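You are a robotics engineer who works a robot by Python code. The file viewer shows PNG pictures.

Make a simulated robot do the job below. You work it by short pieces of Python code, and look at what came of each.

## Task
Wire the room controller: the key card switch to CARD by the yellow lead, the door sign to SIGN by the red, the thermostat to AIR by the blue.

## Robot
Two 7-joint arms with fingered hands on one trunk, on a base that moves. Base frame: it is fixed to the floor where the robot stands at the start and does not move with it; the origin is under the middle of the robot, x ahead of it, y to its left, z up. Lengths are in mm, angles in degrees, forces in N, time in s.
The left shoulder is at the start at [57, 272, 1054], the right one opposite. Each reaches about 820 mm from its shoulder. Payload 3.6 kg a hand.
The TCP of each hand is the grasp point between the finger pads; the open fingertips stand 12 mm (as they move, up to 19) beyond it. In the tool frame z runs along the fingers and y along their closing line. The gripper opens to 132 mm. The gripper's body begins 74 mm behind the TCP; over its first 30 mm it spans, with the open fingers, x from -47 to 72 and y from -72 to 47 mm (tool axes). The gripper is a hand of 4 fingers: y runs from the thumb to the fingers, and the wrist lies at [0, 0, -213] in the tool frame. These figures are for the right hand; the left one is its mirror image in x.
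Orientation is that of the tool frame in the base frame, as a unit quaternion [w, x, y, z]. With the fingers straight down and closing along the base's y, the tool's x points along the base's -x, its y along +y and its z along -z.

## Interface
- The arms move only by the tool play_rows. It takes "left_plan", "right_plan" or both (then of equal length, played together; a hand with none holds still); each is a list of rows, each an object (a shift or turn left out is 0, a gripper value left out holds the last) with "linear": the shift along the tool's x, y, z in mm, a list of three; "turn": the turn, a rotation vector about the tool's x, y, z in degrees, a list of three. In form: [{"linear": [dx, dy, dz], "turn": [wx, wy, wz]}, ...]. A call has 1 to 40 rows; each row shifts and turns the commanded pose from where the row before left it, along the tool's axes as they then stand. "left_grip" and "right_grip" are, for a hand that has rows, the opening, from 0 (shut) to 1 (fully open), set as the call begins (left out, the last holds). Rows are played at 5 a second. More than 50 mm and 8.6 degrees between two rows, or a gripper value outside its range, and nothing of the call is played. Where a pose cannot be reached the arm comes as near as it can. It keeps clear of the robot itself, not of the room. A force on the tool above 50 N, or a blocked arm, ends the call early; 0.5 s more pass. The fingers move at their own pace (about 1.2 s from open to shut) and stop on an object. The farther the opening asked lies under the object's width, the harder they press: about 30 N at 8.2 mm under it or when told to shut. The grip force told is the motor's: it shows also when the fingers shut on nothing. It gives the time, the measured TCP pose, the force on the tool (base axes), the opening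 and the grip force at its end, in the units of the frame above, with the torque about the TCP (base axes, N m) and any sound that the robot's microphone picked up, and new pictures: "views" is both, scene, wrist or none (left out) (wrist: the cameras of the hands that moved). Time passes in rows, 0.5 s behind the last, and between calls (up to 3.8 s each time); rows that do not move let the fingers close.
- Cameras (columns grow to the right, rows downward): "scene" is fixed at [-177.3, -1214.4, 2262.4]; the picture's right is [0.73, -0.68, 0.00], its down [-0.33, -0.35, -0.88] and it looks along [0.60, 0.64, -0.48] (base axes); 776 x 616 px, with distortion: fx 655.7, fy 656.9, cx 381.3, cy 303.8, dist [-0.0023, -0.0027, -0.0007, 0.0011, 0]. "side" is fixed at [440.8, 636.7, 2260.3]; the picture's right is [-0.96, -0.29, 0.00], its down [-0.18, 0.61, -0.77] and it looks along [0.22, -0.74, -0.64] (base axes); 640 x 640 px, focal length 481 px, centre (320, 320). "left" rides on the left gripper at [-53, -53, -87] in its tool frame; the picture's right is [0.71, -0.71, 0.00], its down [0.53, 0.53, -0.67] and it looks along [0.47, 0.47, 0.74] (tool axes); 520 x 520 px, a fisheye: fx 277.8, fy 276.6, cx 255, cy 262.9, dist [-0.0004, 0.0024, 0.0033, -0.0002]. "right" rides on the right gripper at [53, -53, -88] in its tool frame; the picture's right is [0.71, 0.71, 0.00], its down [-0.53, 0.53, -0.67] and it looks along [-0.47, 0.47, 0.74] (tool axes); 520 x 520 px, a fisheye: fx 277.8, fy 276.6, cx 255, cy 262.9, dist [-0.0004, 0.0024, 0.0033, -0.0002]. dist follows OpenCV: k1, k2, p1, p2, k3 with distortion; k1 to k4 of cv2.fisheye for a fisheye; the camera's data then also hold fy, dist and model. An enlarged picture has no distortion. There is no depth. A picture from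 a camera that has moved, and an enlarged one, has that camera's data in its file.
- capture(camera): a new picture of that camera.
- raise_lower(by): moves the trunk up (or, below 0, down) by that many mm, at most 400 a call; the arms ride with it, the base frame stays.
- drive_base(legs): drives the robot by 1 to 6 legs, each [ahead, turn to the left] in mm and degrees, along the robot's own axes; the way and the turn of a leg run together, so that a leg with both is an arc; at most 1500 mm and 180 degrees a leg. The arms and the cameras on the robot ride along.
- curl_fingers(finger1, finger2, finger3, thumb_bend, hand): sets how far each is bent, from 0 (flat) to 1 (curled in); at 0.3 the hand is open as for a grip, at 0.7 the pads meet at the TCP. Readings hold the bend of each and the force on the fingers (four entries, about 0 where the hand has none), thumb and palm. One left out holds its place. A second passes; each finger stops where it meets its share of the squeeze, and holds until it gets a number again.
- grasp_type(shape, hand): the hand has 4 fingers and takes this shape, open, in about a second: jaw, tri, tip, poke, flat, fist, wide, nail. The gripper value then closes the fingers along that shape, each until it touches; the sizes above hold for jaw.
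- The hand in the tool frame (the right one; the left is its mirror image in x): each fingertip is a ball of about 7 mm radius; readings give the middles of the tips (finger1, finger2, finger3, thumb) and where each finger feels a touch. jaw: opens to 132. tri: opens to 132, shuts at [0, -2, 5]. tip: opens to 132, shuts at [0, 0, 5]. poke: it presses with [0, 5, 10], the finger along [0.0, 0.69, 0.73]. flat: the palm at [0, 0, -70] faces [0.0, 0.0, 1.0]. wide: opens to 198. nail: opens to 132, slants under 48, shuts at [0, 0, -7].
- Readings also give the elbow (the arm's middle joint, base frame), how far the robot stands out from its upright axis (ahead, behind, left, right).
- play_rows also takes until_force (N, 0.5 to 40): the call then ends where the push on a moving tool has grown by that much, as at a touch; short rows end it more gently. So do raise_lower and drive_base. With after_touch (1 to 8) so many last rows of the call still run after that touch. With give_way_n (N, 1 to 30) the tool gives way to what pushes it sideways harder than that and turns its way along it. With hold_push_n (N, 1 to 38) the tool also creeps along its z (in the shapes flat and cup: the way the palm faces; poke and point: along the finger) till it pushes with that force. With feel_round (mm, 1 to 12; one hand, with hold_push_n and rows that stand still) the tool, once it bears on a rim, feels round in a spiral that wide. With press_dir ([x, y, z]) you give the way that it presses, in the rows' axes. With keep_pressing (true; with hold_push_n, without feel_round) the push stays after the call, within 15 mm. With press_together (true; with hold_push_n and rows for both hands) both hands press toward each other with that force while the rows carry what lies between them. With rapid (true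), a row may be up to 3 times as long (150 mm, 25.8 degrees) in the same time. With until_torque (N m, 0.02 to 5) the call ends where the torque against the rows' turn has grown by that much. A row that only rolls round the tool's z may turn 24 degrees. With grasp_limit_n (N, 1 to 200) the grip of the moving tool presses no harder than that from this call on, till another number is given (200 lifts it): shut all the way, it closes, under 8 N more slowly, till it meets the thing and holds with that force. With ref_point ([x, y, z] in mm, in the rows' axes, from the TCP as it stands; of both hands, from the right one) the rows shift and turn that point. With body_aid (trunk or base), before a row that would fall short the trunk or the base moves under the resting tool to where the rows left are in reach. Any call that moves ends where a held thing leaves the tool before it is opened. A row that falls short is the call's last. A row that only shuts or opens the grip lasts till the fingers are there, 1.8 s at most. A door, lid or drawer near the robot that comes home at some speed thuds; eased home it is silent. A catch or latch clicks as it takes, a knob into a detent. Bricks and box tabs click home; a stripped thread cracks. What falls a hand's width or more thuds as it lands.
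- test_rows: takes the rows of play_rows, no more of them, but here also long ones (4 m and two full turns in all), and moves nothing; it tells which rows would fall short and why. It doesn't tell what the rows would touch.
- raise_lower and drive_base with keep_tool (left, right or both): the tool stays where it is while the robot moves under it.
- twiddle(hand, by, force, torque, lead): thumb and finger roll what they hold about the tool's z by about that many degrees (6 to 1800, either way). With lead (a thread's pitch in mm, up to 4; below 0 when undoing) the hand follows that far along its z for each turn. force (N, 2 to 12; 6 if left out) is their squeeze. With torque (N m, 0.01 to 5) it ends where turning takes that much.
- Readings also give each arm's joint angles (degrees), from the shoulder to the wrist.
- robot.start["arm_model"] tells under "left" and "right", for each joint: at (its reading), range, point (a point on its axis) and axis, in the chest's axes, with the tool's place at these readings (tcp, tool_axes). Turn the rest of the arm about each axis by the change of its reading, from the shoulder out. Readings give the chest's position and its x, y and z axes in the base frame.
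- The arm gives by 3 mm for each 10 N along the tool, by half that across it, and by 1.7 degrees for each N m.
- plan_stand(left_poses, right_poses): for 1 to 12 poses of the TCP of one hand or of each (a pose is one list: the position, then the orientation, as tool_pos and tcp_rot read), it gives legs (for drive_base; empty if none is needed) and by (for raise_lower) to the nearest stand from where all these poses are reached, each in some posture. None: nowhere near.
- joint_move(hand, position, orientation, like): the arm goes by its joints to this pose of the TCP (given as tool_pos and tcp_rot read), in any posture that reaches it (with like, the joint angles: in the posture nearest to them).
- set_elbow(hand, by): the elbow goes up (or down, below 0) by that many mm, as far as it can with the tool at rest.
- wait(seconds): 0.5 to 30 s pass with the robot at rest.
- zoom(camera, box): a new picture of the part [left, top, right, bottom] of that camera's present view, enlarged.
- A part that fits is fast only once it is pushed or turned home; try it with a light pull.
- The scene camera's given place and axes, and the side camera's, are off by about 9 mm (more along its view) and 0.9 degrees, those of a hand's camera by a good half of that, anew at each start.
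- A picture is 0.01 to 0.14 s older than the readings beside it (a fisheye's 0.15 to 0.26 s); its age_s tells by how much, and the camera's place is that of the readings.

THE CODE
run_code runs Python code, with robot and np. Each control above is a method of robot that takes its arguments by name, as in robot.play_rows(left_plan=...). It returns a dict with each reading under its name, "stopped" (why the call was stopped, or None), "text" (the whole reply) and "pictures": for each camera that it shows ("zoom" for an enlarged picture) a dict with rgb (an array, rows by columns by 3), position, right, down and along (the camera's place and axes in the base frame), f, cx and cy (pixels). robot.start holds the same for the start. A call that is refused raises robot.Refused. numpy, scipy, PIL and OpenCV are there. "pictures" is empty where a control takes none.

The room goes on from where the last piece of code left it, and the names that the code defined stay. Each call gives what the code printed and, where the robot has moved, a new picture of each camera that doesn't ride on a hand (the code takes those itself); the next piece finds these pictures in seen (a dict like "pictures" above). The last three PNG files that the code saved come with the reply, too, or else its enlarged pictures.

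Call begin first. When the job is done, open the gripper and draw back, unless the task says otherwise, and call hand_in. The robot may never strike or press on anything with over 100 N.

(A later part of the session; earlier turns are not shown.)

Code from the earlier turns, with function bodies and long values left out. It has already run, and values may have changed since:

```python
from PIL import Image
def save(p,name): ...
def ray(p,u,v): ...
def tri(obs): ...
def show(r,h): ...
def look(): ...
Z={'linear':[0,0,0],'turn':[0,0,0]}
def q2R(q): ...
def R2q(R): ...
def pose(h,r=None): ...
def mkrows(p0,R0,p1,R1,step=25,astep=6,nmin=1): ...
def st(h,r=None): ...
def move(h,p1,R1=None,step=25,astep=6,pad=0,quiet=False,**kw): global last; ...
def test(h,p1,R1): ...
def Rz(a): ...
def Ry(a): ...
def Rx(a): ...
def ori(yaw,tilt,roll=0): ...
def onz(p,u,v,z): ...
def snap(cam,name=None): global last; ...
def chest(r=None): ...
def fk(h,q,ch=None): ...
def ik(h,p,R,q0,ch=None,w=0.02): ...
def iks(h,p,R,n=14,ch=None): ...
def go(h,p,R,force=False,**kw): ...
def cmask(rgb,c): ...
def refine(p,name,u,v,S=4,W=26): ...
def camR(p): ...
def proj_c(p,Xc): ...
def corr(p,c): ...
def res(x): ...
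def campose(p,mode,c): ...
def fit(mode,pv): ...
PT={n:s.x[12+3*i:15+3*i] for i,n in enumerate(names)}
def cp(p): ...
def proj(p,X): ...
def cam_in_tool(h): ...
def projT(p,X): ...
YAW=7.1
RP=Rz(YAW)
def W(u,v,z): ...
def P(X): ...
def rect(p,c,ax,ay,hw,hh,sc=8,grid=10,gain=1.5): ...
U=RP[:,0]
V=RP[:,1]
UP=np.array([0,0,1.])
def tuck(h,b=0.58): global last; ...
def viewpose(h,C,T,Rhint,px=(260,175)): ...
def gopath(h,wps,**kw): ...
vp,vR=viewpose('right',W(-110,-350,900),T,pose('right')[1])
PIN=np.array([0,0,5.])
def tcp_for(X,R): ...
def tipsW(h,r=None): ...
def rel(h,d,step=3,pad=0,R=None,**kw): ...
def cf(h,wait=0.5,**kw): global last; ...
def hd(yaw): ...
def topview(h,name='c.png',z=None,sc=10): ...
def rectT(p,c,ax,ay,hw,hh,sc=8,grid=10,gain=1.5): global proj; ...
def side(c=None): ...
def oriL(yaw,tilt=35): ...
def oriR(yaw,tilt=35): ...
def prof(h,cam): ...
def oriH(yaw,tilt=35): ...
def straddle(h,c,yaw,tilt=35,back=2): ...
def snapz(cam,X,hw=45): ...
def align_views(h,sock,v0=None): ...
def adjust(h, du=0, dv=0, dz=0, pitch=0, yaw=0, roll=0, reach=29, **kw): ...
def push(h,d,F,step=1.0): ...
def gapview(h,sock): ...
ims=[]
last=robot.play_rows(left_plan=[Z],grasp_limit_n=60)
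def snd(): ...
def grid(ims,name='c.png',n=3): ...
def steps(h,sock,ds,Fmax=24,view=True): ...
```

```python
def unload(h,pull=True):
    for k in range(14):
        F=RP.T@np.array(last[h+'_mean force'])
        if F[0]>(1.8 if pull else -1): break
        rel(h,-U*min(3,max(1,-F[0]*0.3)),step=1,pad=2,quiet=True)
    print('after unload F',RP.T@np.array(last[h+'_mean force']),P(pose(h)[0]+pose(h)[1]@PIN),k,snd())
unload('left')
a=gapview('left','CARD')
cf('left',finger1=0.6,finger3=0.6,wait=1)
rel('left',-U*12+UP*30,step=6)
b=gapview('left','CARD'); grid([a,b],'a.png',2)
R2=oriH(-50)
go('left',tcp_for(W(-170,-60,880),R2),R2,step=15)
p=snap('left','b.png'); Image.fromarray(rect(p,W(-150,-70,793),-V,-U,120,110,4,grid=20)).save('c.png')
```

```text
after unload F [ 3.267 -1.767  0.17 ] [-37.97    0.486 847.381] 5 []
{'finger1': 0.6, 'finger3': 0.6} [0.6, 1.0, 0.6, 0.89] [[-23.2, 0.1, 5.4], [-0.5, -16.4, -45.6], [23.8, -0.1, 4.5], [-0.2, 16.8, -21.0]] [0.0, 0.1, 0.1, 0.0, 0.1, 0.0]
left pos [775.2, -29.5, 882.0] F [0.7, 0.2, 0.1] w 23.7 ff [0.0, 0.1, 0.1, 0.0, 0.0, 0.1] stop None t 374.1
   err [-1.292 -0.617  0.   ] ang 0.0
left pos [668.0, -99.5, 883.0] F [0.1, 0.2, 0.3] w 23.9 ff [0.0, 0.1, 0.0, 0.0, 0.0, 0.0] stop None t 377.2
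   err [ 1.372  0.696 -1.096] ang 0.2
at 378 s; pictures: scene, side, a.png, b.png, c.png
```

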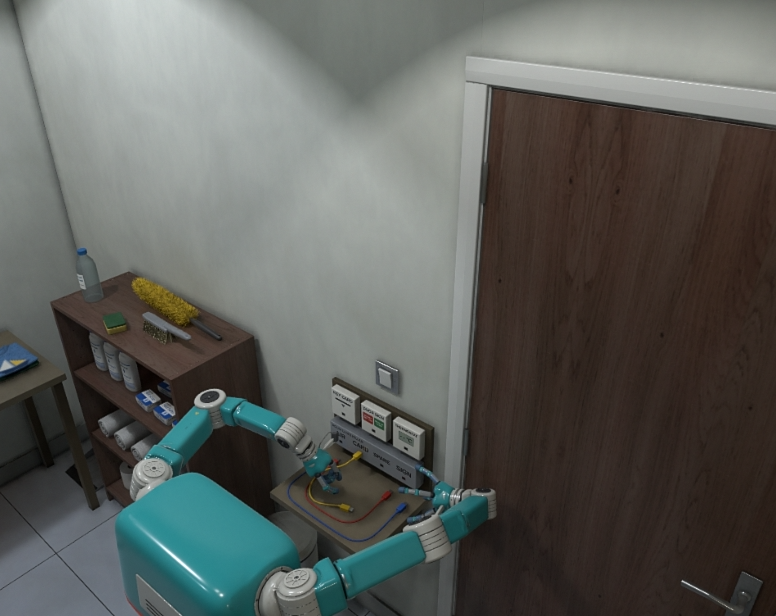

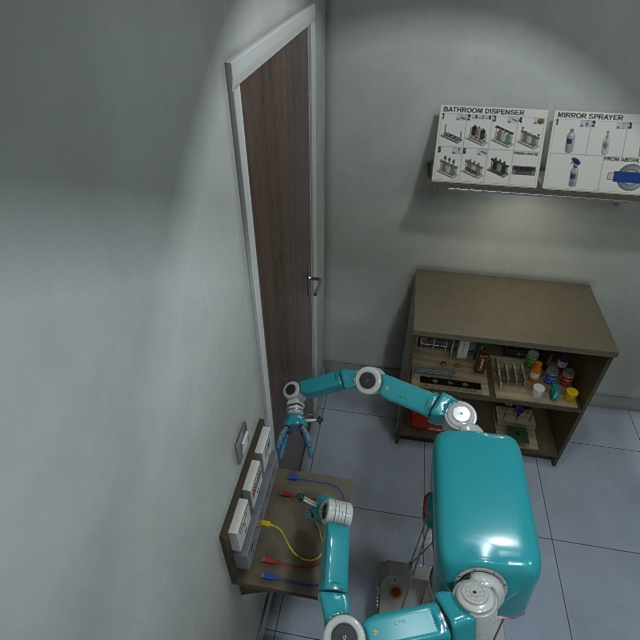

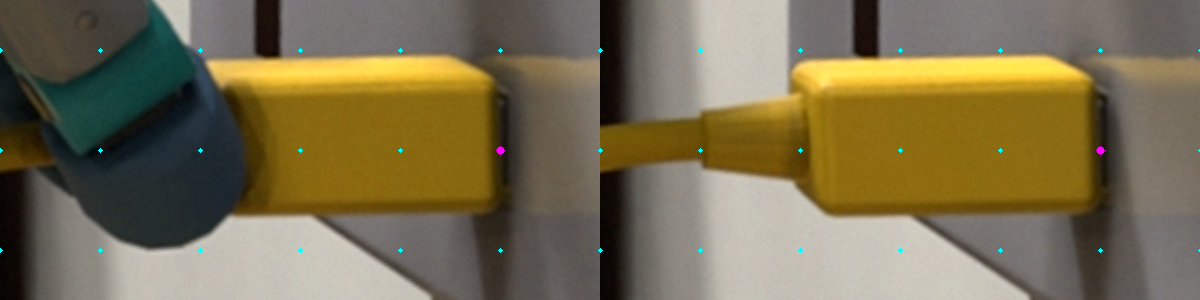

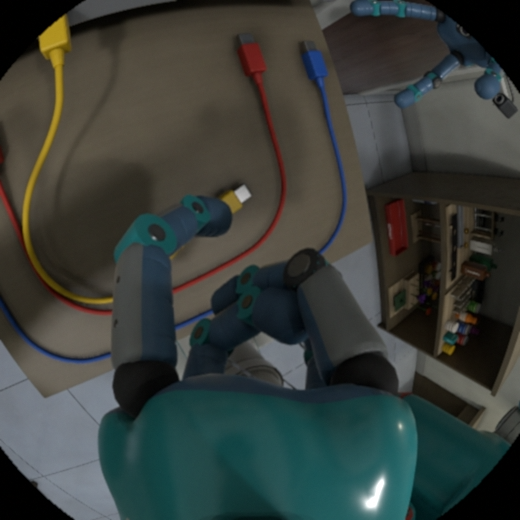

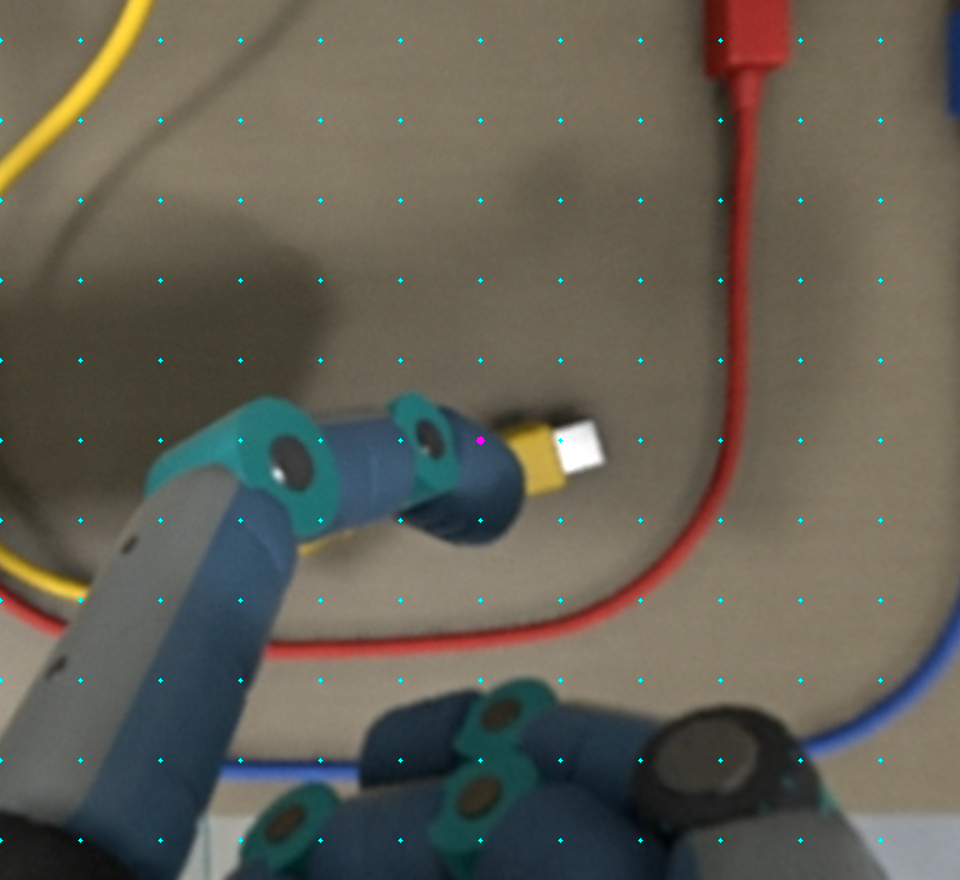

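```python
R2=oriH(YAW)
go('left',tcp_for(W(-60,0,885),R2),R2,step=15)
move('left',tcp_for(W(-44,0,862),R2),R2,step=8)
move('left',tcp_for(W(-42,-0.5,847.3),R2),R2,step=3,pad=1)
cf('left',finger1=0.68,finger3=0.68)
cf('left',finger1=0.70,finger3=0.70,wait=0.5)
zs,zt=align_views('left','CARD'); print(RP.T@np.array(last['left_mean force']))
```

```text
left pos [767.7, -28.4, 889.9] F [0.1, -0.1, 0.2] w 24.1 ff [0.0, 0.0, 0.0, 0.0, 0.1, 0.0] stop None t 380.1
   err [0.334 1.211 0.804] ang 0.2
left pos [782.6, -27.6, 866.6] F [0.3, -0.2, -0.4] w 24.0 ff [0.0, 0.1, 0.1, 0.1, 0.0, 0.0] stop None t 381.3
   err [-0.643  0.033  0.504] ang 0.3
left pos [785.2, -28.3, 851.6] F [-0.5, -0.7, -0.3] w 23.8 ff [0.0, 0.1, 0.0, 0.1, 0.0, 0.1] stop None t 382.8
   err [-0.09  -0.418  0.204] ang 0.2
{'finger1': 0.68, 'finger3': 0.68} [0.67, 1.0, 0.68, 0.9] [[-10.6, -0.8, 5.1], [-0.5, -16.4, -45.6], [9.7, 0.0, 5.1], [0.3, 16.4, -20.4]] [0.1, 0.1, 0.0, 0.1, 0.1, 0.1]
{'finger1': 0.7, 'finger3': 0.7} [0.69, 1.0, 0.69, 0.9] [[-6.8, -0.5, 6.3], [-0.5, -16.4, -45.6], [8.1, 0.4, 5.8], [-0.1, 15.5, -20.7]] [1.7, 0.0, 1.6, 0.0, 0.0, 0.0]
[-1.64   0.748  0.47 ]
at 387 s; pictures: scene, side, a.png, b.png
```

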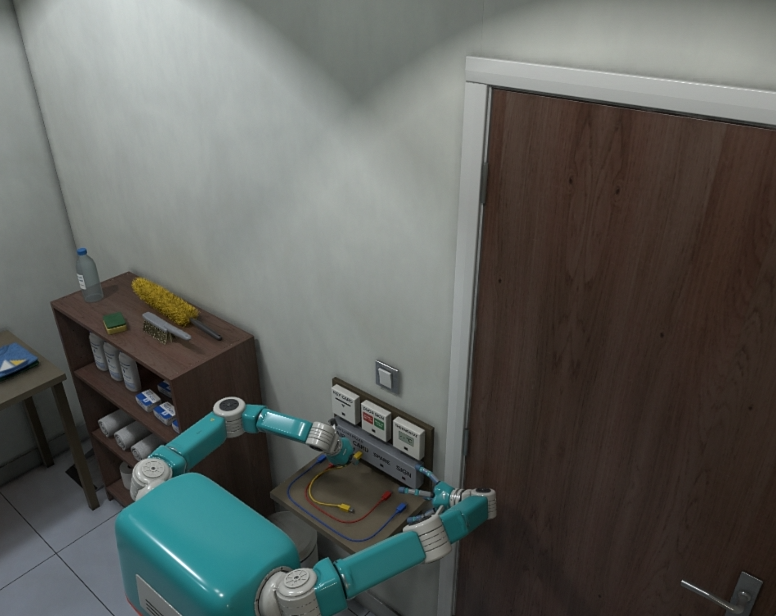

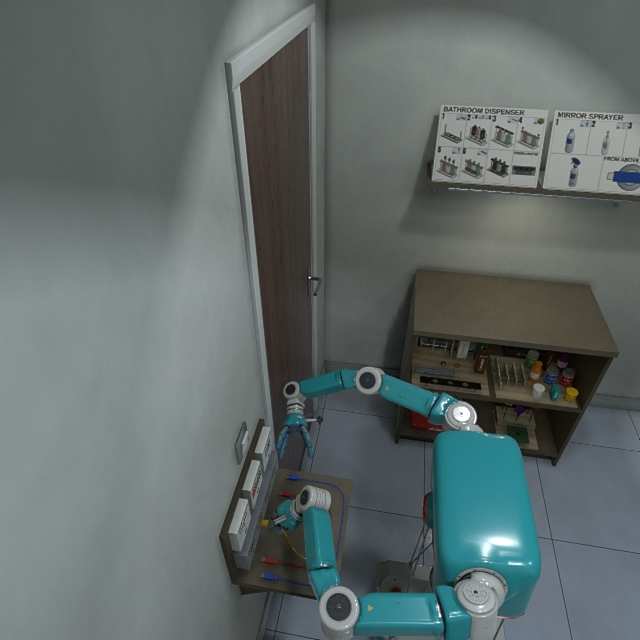

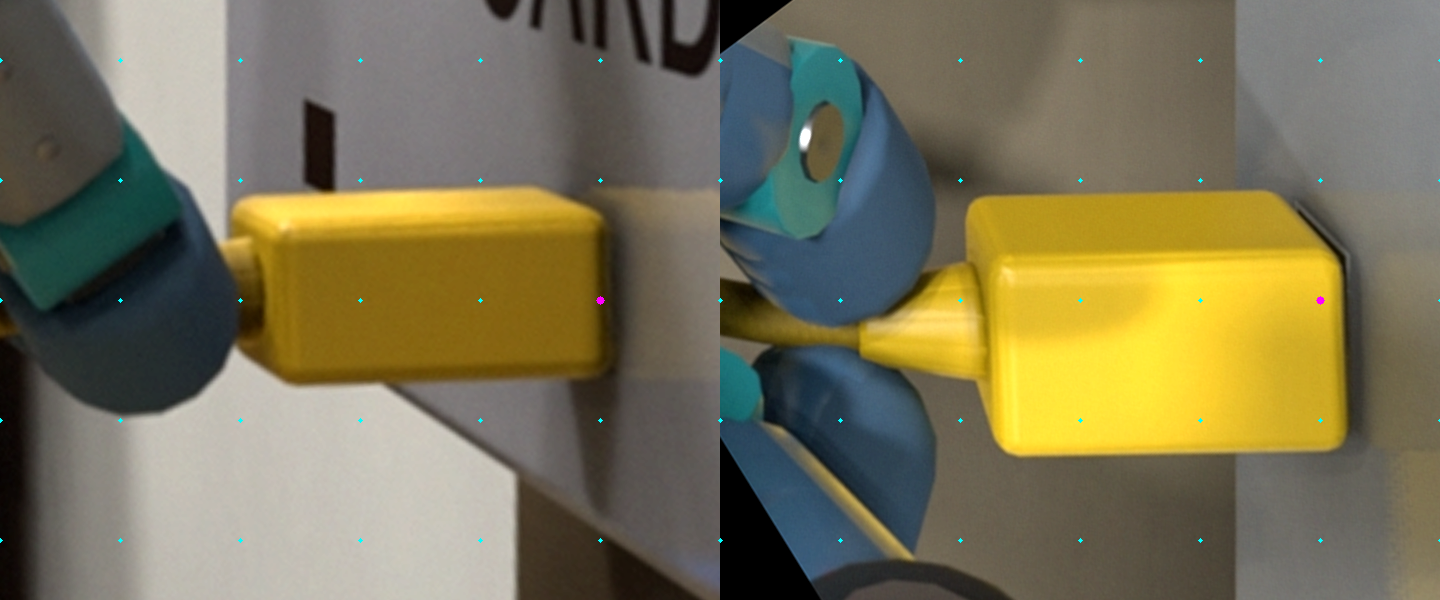

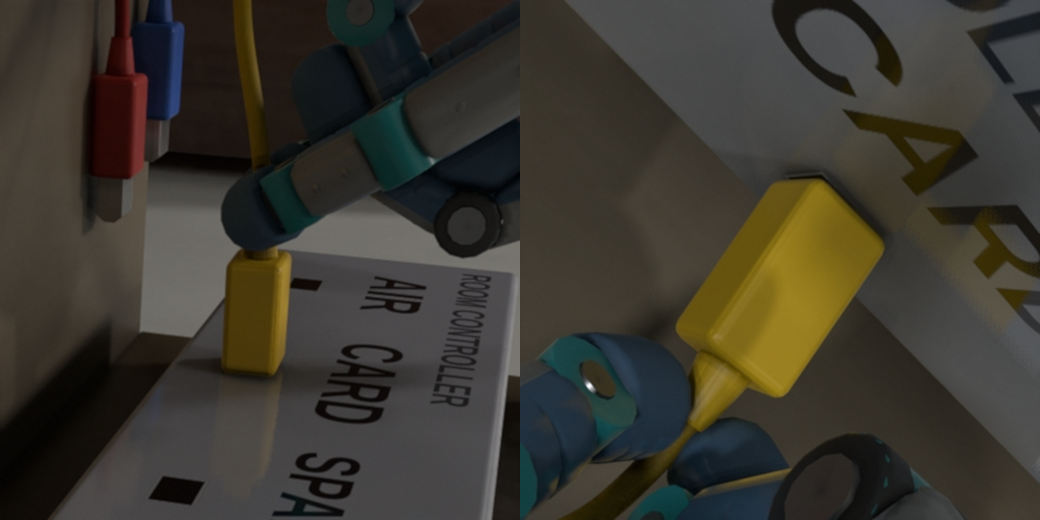

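```python
steps('left','CARD',[2.5,2],view=False)
def release(h):
    for k in range(10):
        F=RP.T@np.array(last[h+'_mean force'])
        if F[0]>-4: break
        rel(h,-U*min(3,max(1,(-F[0]-2)*0.3)),step=1,pad=2,quiet=True)
    cf(h,finger1=0.6,finger3=0.6,wait=1)
    rel(h,-U*12+UP*30,step=6)
release('left')
b=gapview('left','CARD'); grid([b],'a.png',1)
R2=oriH(-68)
go('left',tcp_for(W(-175,-35,850),R2),R2,step=15)
def shelfview(h,c,name='c.png',hw=45):
    z=snapz(h,c,80); Image.fromarray(rect(z,[c[0],c[1],793],-V,-U,hw,hw,10)).save(name); save(z['full'],'b.png'); return z
z=shelfview('left',W(-155,-75,793))
```

```text
0 [-5.   0.6 -0.1] [-41.9  -1.2 847.8] [-6.8 -0.5  6.3] [8.1 0.4 5.8] [2.5, 0.1, 2.4, 0.0, 0.0, 0.0] []
1 [-2.9  0.   0.2] [-39.1  -0.6 846.5] [-9.3  0.2  4.9] [ 6.3 -0.5  4.9] [3.0, 0.1, 3.0, 0.0, 0.1, 0.1] []
{'finger1': 0.6, 'finger3': 0.6} [0.6, 1.0, 0.6, 0.9] [[-23.1, -0.7, 5.1], [-0.5, -16.4, -45.6], [23.0, -0.7, 4.7], [0.2, 17.9, -20.3]] [0.0, 0.0, 0.0, 0.0, 0.0, 0.1]
left pos [778.6, -28.9, 880.4] F [-0.3, 0.5, 0.8] w 24.1 ff [0.0, 0.0, 0.0, 0.0, 0.1, 0.1] stop None t 392.9
   err [ 0.008  0.883 -1.2  ] ang 0.3
left pos [657.8, -75.9, 854.9] F [0.7, -0.4, 0.4] w 24.2 ff [0.1, 0.1, 0.1, 0.1, 0.1, 0.0] stop None t 396.4
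   err [-1.545 -0.357  0.804] ang 0.5
at 397 s; pictures: scene, side, a.png, c.png, b.png
```

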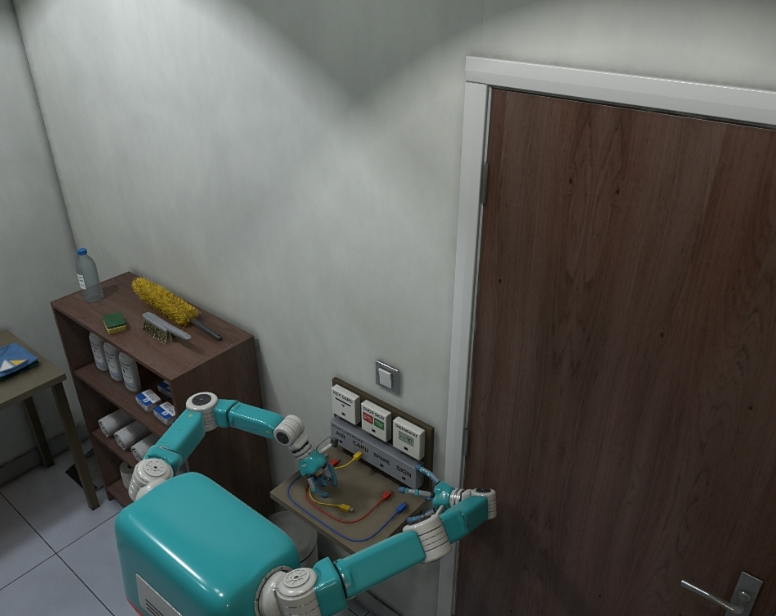

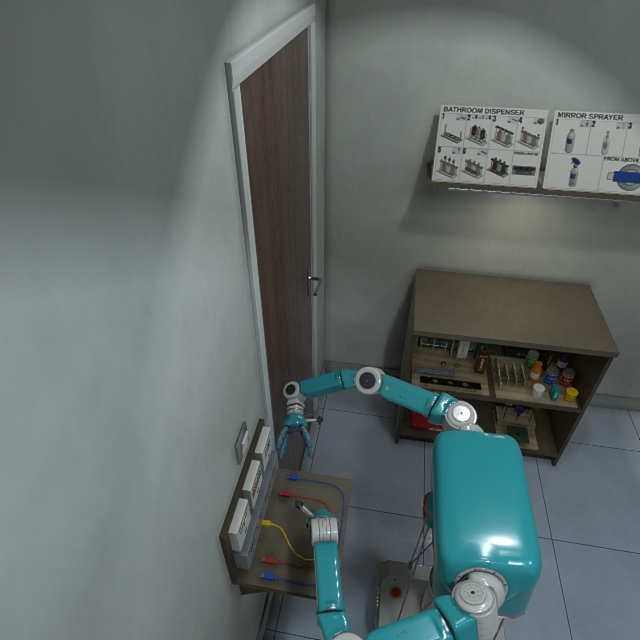

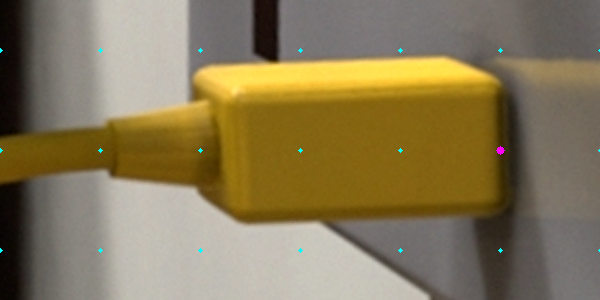

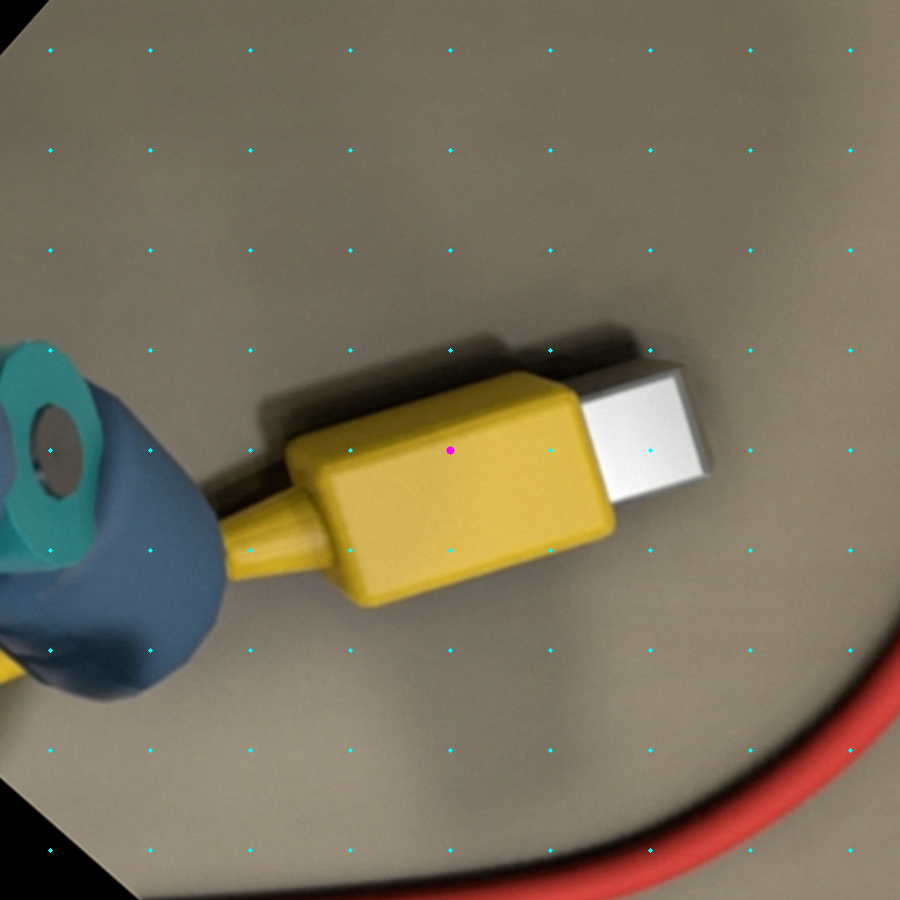

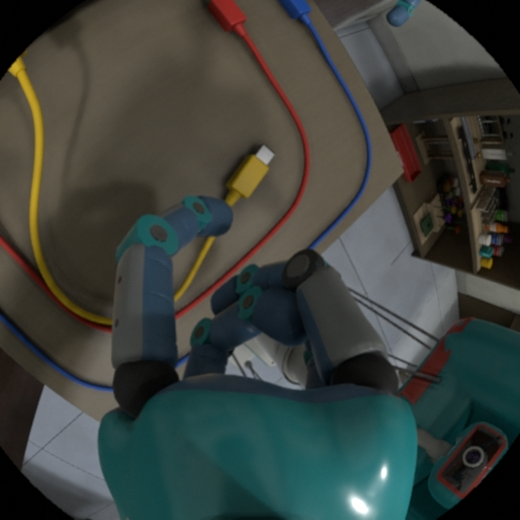

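```python
cf('left',finger1=0.61,finger3=0.61)
last=robot.play_rows(left_plan=[Z],grasp_limit_n=30)
straddle('left',W(-159.9,-76.8,787),-66.2)
rel('left',UP*1.0,pad=1)
topview('left');
```

```text
{'finger1': 0.61, 'finger3': 0.61} [0.61, 1.0, 0.61, 0.88] [[-21.6, 0.4, 4.9], [0.0, -16.0, -46.5], [21.8, -0.6, 4.2], [0.1, 17.5, -21.5]] [0.0, 0.0, 0.0, 0.0, 0.0, 0.0]
left pos [678.6, -113.5, 815.8] F [-0.2, 0.1, -1.2] w 22.8 ff [0.1, 0.1, 0.0, 0.0, 0.1, 0.0] stop None t 399.9
   err [-0.006 -0.139 -0.296] ang 0.5
left pos [679.0, -113.7, 793.7] F [-0.7, 0.0, 1.8] w 23.2 ff [0.6, 0.0, 1.6, 0.0, 0.0, 0.0] stop stopped in row 12 (left hand): the force on the tool changed by as much as was asked; the commanded pose now lies on the row's line, as far along as the tool got t 404.0
   err [ 0.394 -0.339  4.604] ang 0.2
tips [array([-139.064,  -68.932,  789.923]), array([-180.38 ,  -81.203,  790.151])]
left pos [678.9, -111.7, 793.9] F [0.4, -0.2, 0.3] w 20.9 ff [0.1, 0.0, 0.0, 0.1, 0.0, 0.0] stop stopped in row 2 (left hand): the held thing left the tool; the commanded pose is now the measured one t 405.1
   err [-0.1  2.  -0.8] ang 0.0
at 406 s; pictures: scene, side, c.png
```

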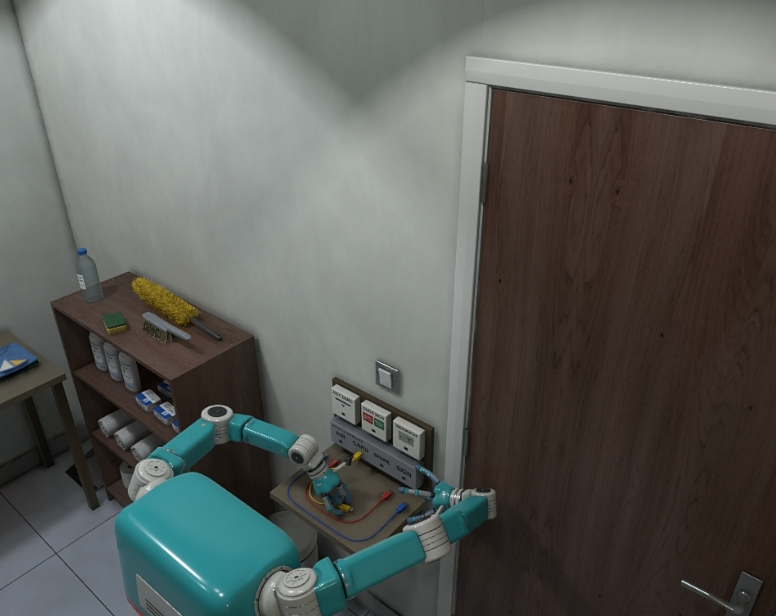

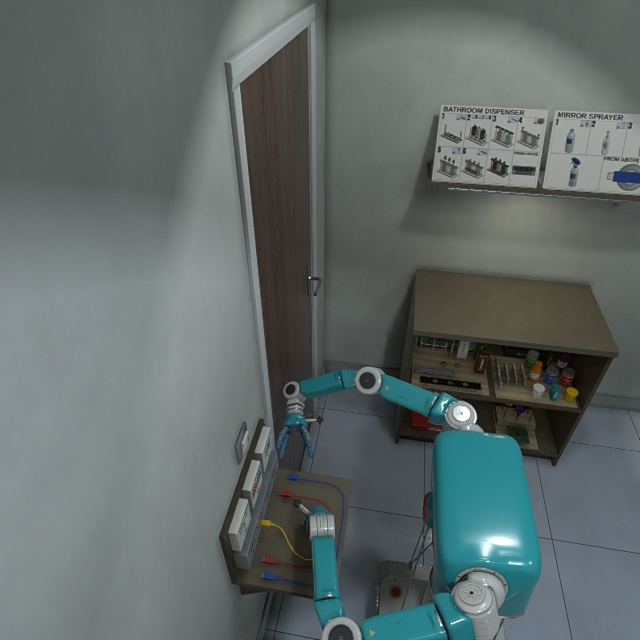

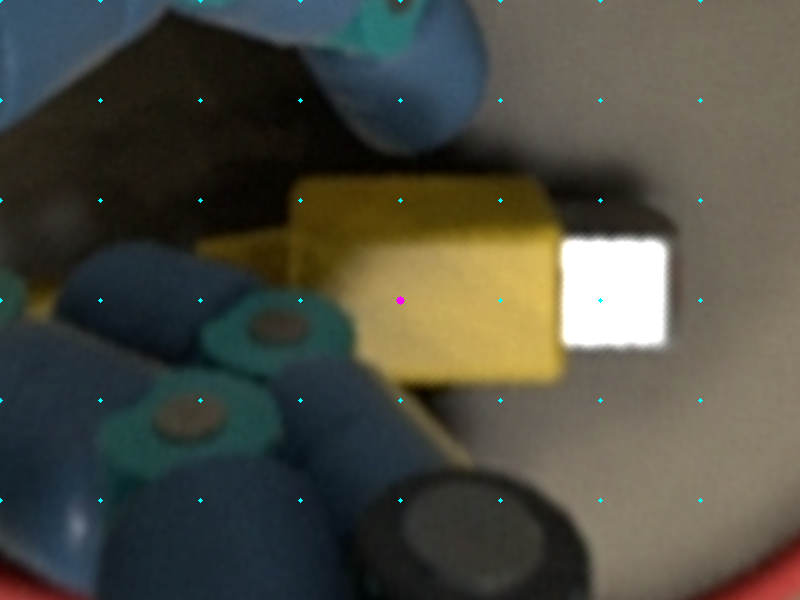

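```python
def pinch(h):
    cf(h,finger1=0.635,finger3=0.635)
    for b in [0.655,0.67,0.69]:
        cf(h,finger1=b,finger3=b,wait=0.7)
        t=np.array(last[h+'_fingertips'])
        if abs(t[0,2]-t[2,2])>3: print('ASYM'); return False
    return True
if pinch('left'):
    rel('left',UP*25,step=5); show(last,'left')
    R2=oriH(-30)
    go('left',tcp_for(W(-120,-30,905),R2),R2,step=10,astep=4)
    R2=oriH(YAW)
    go('left',tcp_for(W(-60,60,950),R2),R2,step=10,astep=4); show(last,'left')
    VIEW_LOW=(vp.copy(),vR.copy()); VIEW_LOW=pose('right')
    go('right',VIEW_LOW[0]+UP*95-U*5,VIEW_LOW[1]); print(last['right_elbow'])
    go('left',tcp_for(W(-26,82,956),R2),R2,step=8)
    zs,zt=align_views('left','KEY')
```

```text
{'finger1': 0.635, 'finger3': 0.635} [0.63, 1.0, 0.63, 0.89] [[-17.2, 0.4, 5.2], [0.0, -16.0, -46.5], [18.3, 0.0, 5.5], [0.1, 17.5, -21.5]] [0.0, 0.1, 0.0, 0.0, 0.1, 0.0]
{'finger1': 0.655, 'finger3': 0.655} [0.65, 1.0, 0.65, 0.9] [[-15.3, -0.1, 5.3], [0.0, -16.0, -46.5], [14.6, 0.0, 4.3], [0.1, 17.5, -21.5]] [0.0, 0.1, 0.1, 0.1, 0.1, 0.0]
{'finger1': 0.67, 'finger3': 0.67} [0.67, 1.0, 0.66, 0.9] [[-12.0, -0.3, 4.9], [0.0, -16.0, -46.5], [12.6, 0.1, 5.2], [0.1, 17.5, -21.5]] [5.0, 0.1, 5.1, 0.0, 0.0, 0.0]
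{'finger1': 0.69, 'finger3': 0.69} [0.65, 1.0, 0.65, 0.89] [[-11.9, 0.6, 7.7], [0.0, -16.0, -46.5], [12.0, 0.1, 7.4], [0.1, 17.5, -21.5]] [7.8, 0.1, 9.2, 0.0, 0.0, 0.0]
left pos [680.0, -113.2, 817.8] F [0.0, -0.8, 0.0] w 20.6 ff [7.2, 0.0, 7.2, 0.0, 0.0, 0.1] stop None t 413.5
   err [ 1.  -0.8 -2.7] ang 0.2
left pos [680.0, -113.2, 817.8] w 20.6 bend [0.65, 1.0, 0.65, 0.9] tips [[-11.9, 0.6, 7.7], [0.0, -16.0, -46.5], [13.4, 0.1, 9.6], [0.1, 17.5, -21.5]] stop None
left pos [710.5, -64.2, 911.5] F [-0.3, 0.1, -0.2] w 20.6 ff [7.0, 0.0, 7.1, 0.0, 0.1, 0.0] stop None t 416.2
   err [-1.396  0.809  2.404] ang 0.4
left pos [760.5, 29.2, 951.7] F [0.2, -0.2, 0.4] w 20.6 ff [6.9, 0.1, 7.3, 0.0, 0.1, 0.0] stop None t 418.9
   err [ 0.55  -0.729 -2.396] ang 0.1
left pos [760.5, 29.2, 951.7] w 20.6 bend [0.65, 1.0, 0.64, 0.89] tips [[-11.9, 0.6, 7.7], [0.3, -15.9, -46.7], [13.4, 0.1, 9.6], [0.1, 17.5, -21.5]] stop None
right pos [805.0, -280.0, 969.5] F [-0.3, 0.5, 0.1] w 132.2 ff [0.1, 0.0, 0.1, 0.0, 0.0, 0.0] stop None t 420.8
   err [ 1.062 -1.282 -1.8  ] ang 0.1
[597.8, -520.4, 1111.9]
left pos [792.9, 55.9, 960.1] F [-0.2, -0.7, -0.7] w 20.6 ff [7.1, 0.1, 7.3, 0.1, 0.0, 0.1] stop None t 423.0
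   err [ 1.93  -0.063  0.004] ang 0.2
at 427 s; pictures: scene, side, a.png, b.png
```

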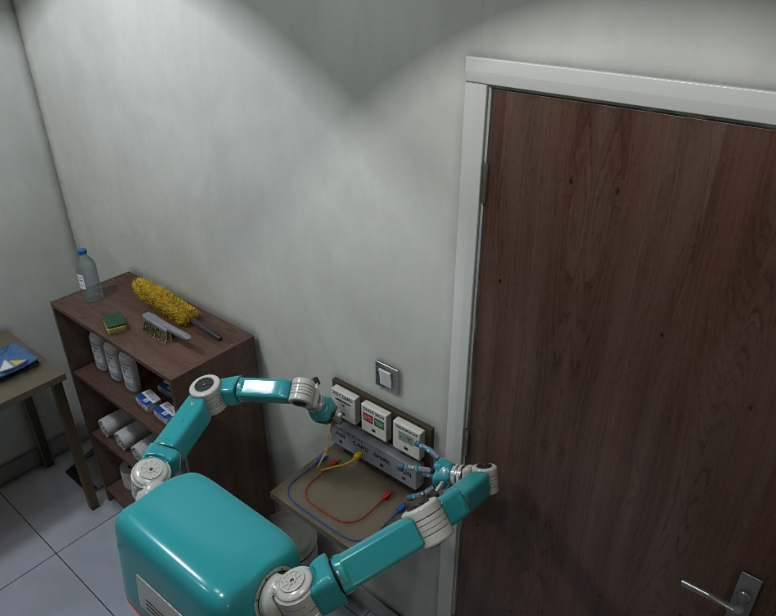

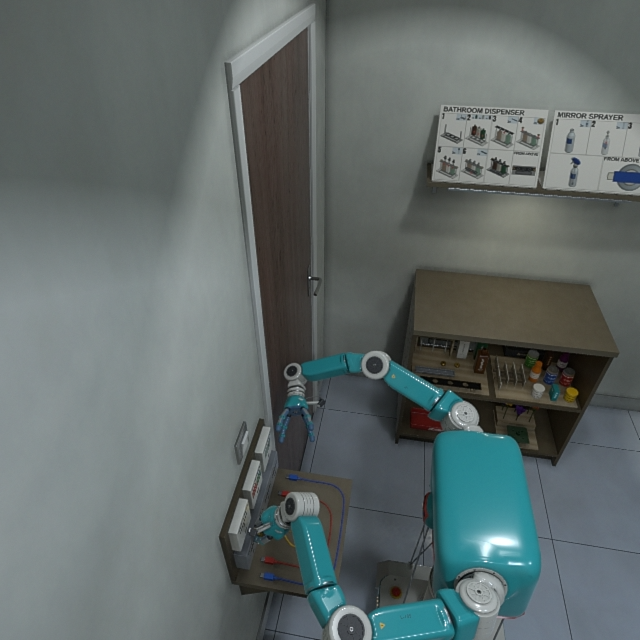

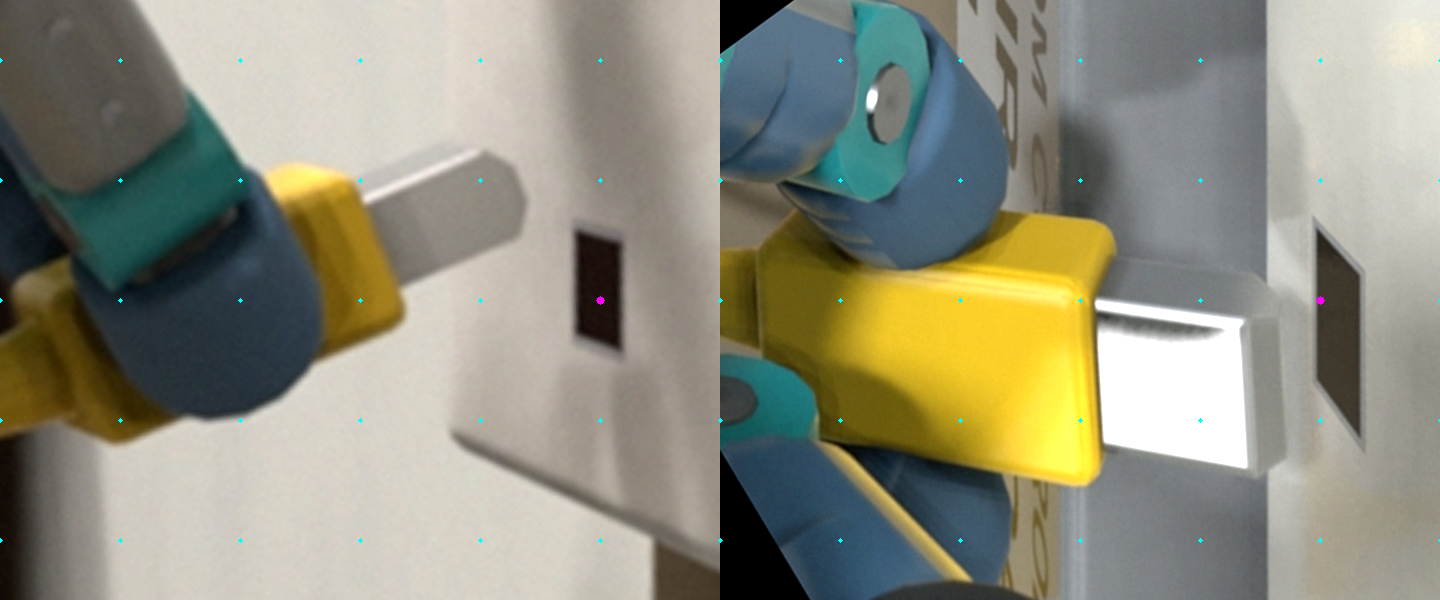

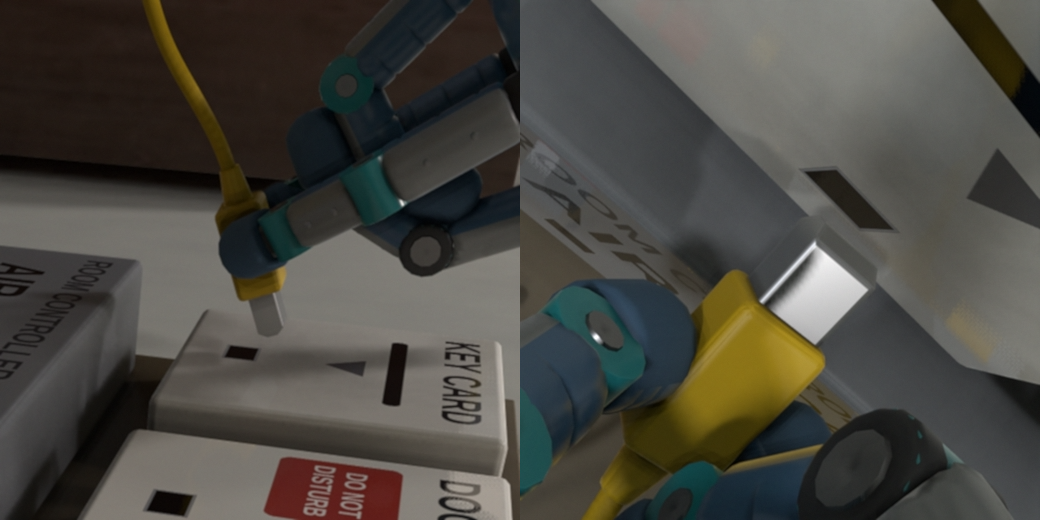

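```python
adjust('left',du=2.5,dz=-7.5,pitch=-7,reach=26)
zs,zt=align_views('left','KEY')
```

```text
left pos [795.6, 56.4, 955.1] F [0.1, -0.5, 0.0] w 20.9 ff [7.2, 0.1, 7.3, 0.1, 0.1, 0.0] stop None t 432.5
   err [-0.833  0.335 -0.756] ang 0.2
at 436 s; pictures: scene, side, a.png, b.png
```

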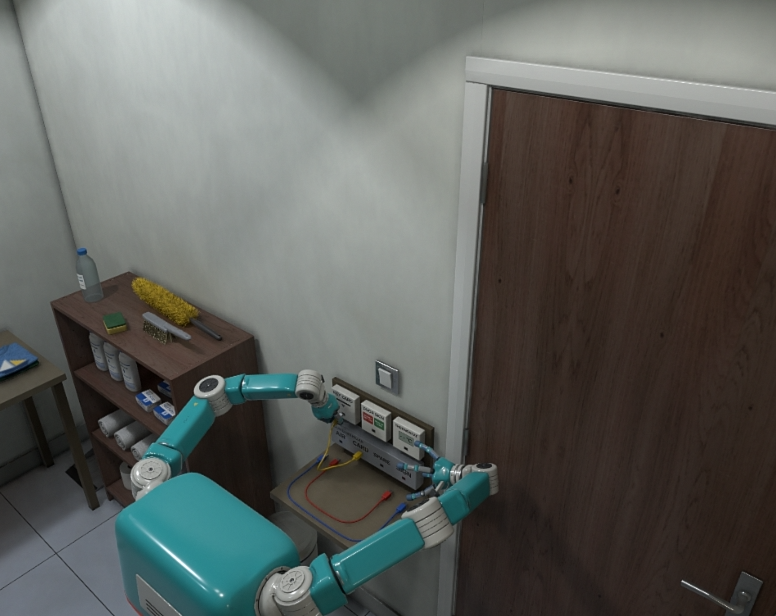

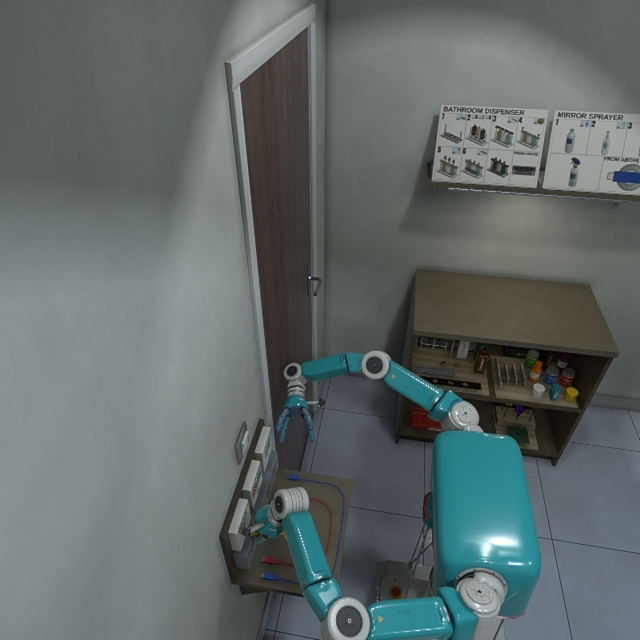

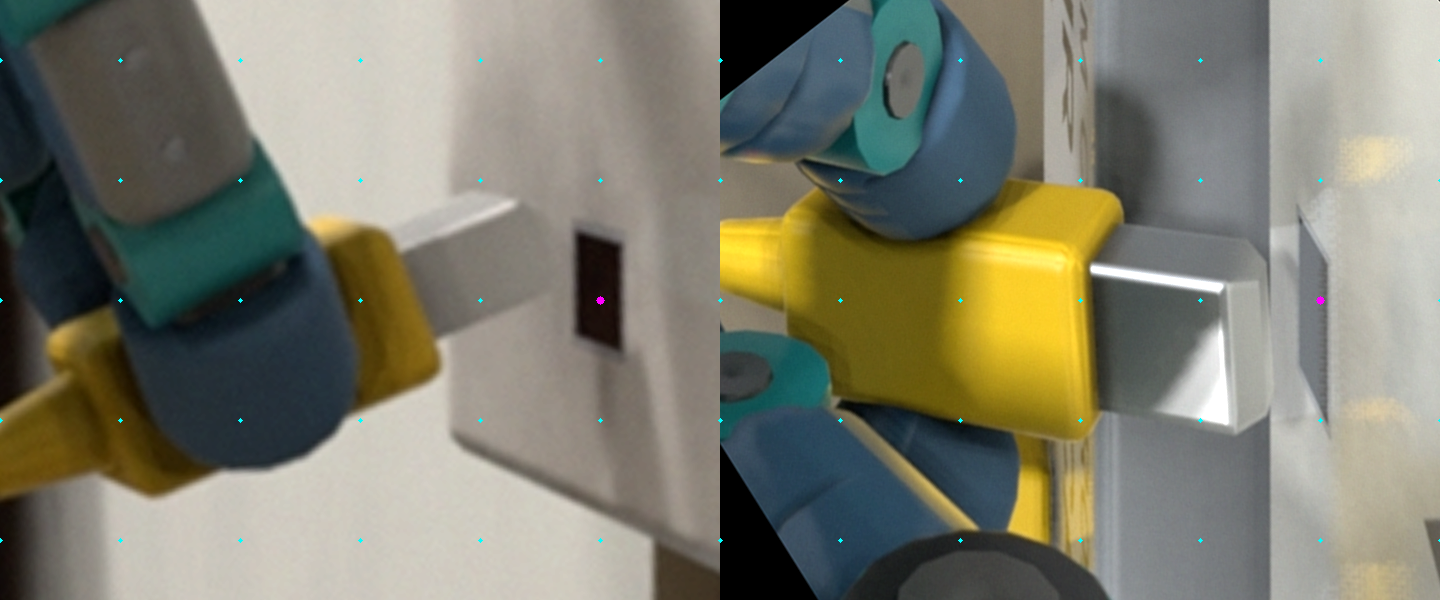

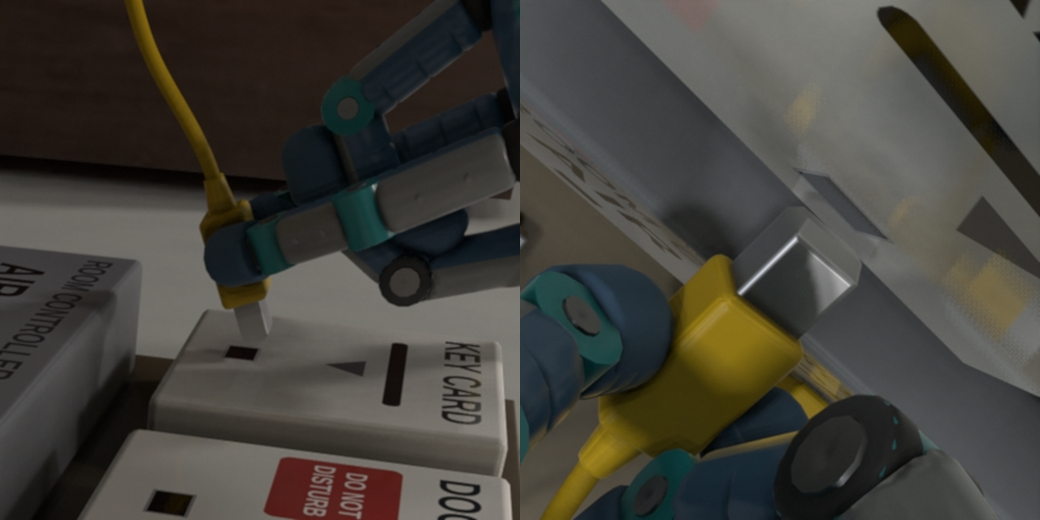

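```python
adjust('left',du=3.5,dz=-3.4,dv=0.3)
zs,zt=align_views('left','KEY')
```

```text
left pos [797.6, 58.0, 951.9] F [0.2, -0.2, -0.2] w 20.8 ff [7.0, 0.0, 7.4, 0.0, 0.0, 0.0] stop None t 441.7
   err [-1.336  0.67   0.2  ] ang 0.0
at 446 s; pictures: scene, side, a.png, b.png
```

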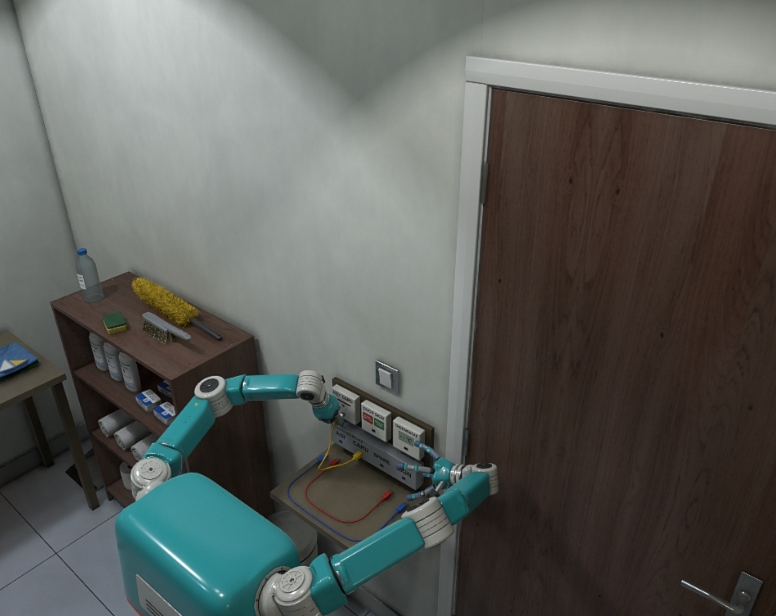

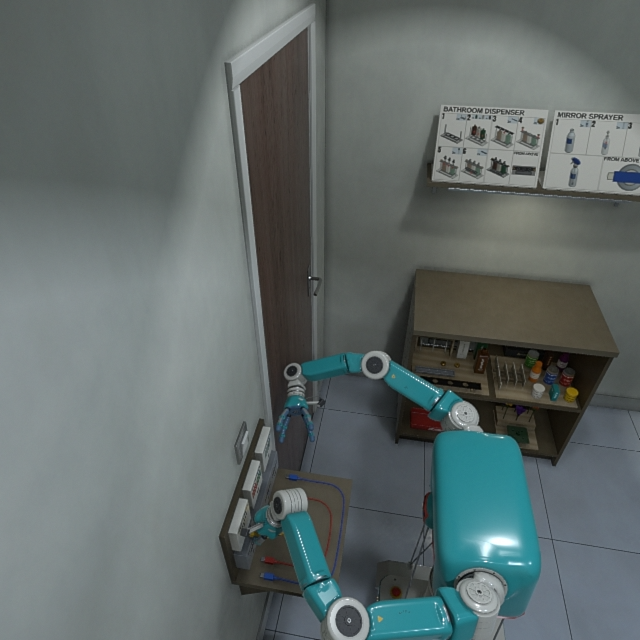

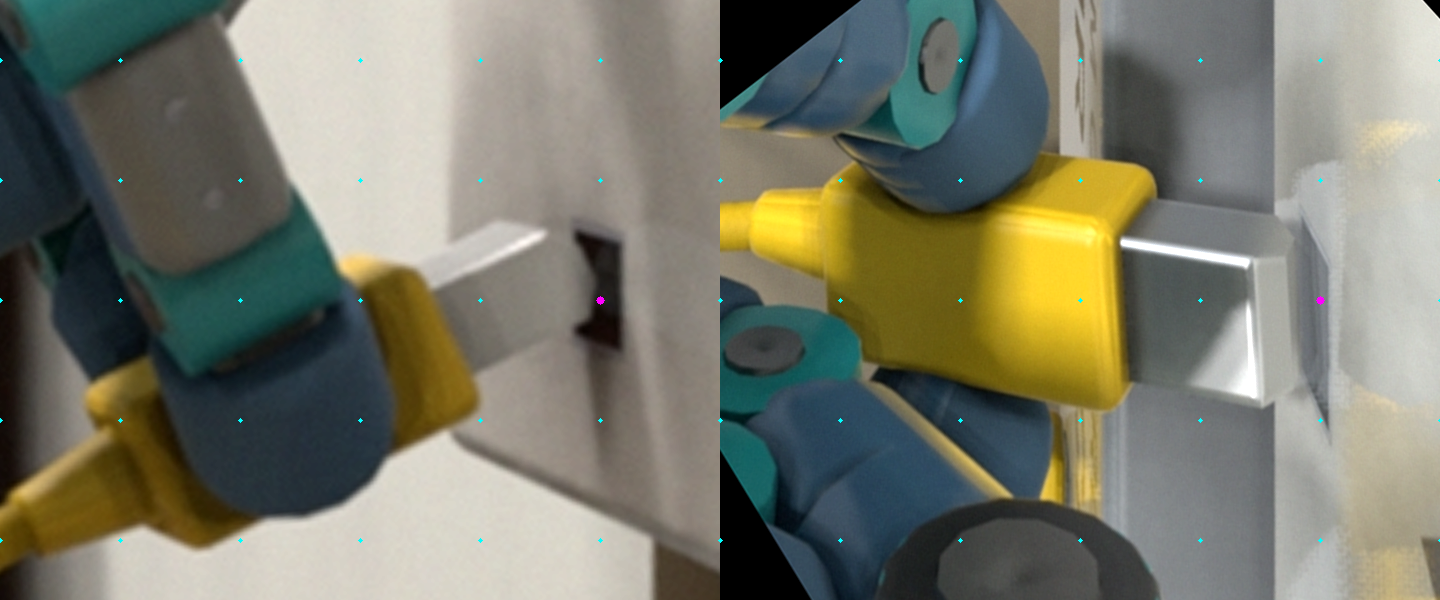

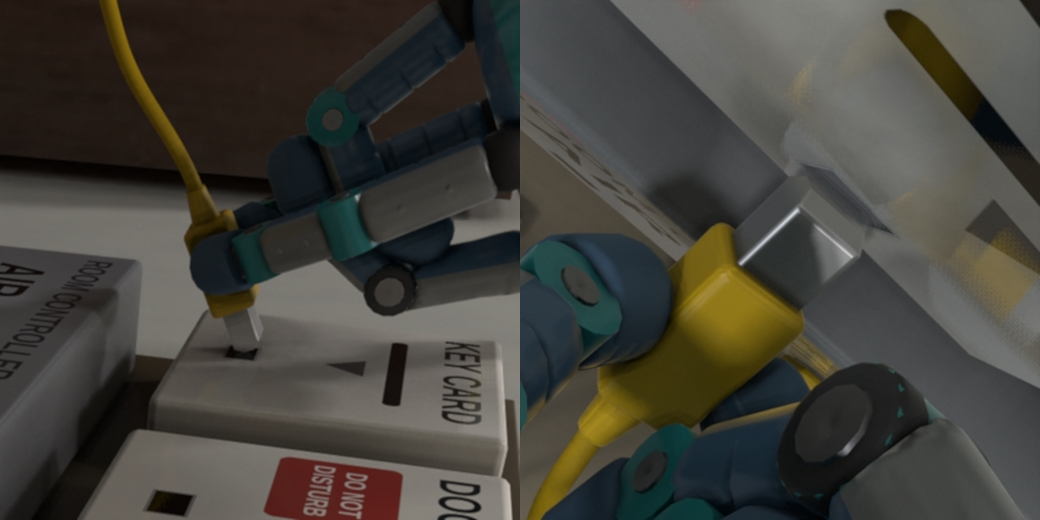

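```python
adjust('left',dz=-1.2,dv=-0.2,quiet=True)
rel('left',U*6.5,step=0.8,until_force=3)
zs,zt=align_views('left','KEY'); print(RP.T@np.array(last['left_mean force']))
```

```text
left pos [801.6, 58.4, 950.4] F [-1.5, -0.9, -1.5] w 20.6 ff [7.5, 0.1, 7.4, 0.0, 0.1, 0.0] stop stopped in row 8 (left hand): the force on the tool changed by as much as was asked; the commanded pose now lies on the row's line, as far along as the tool got t 453.0
   err [-4.05   0.397  1.3  ] ang 0.0
[-2.155  0.097 -0.64 ]
at 454 s; pictures: scene, side, a.png, b.png
```

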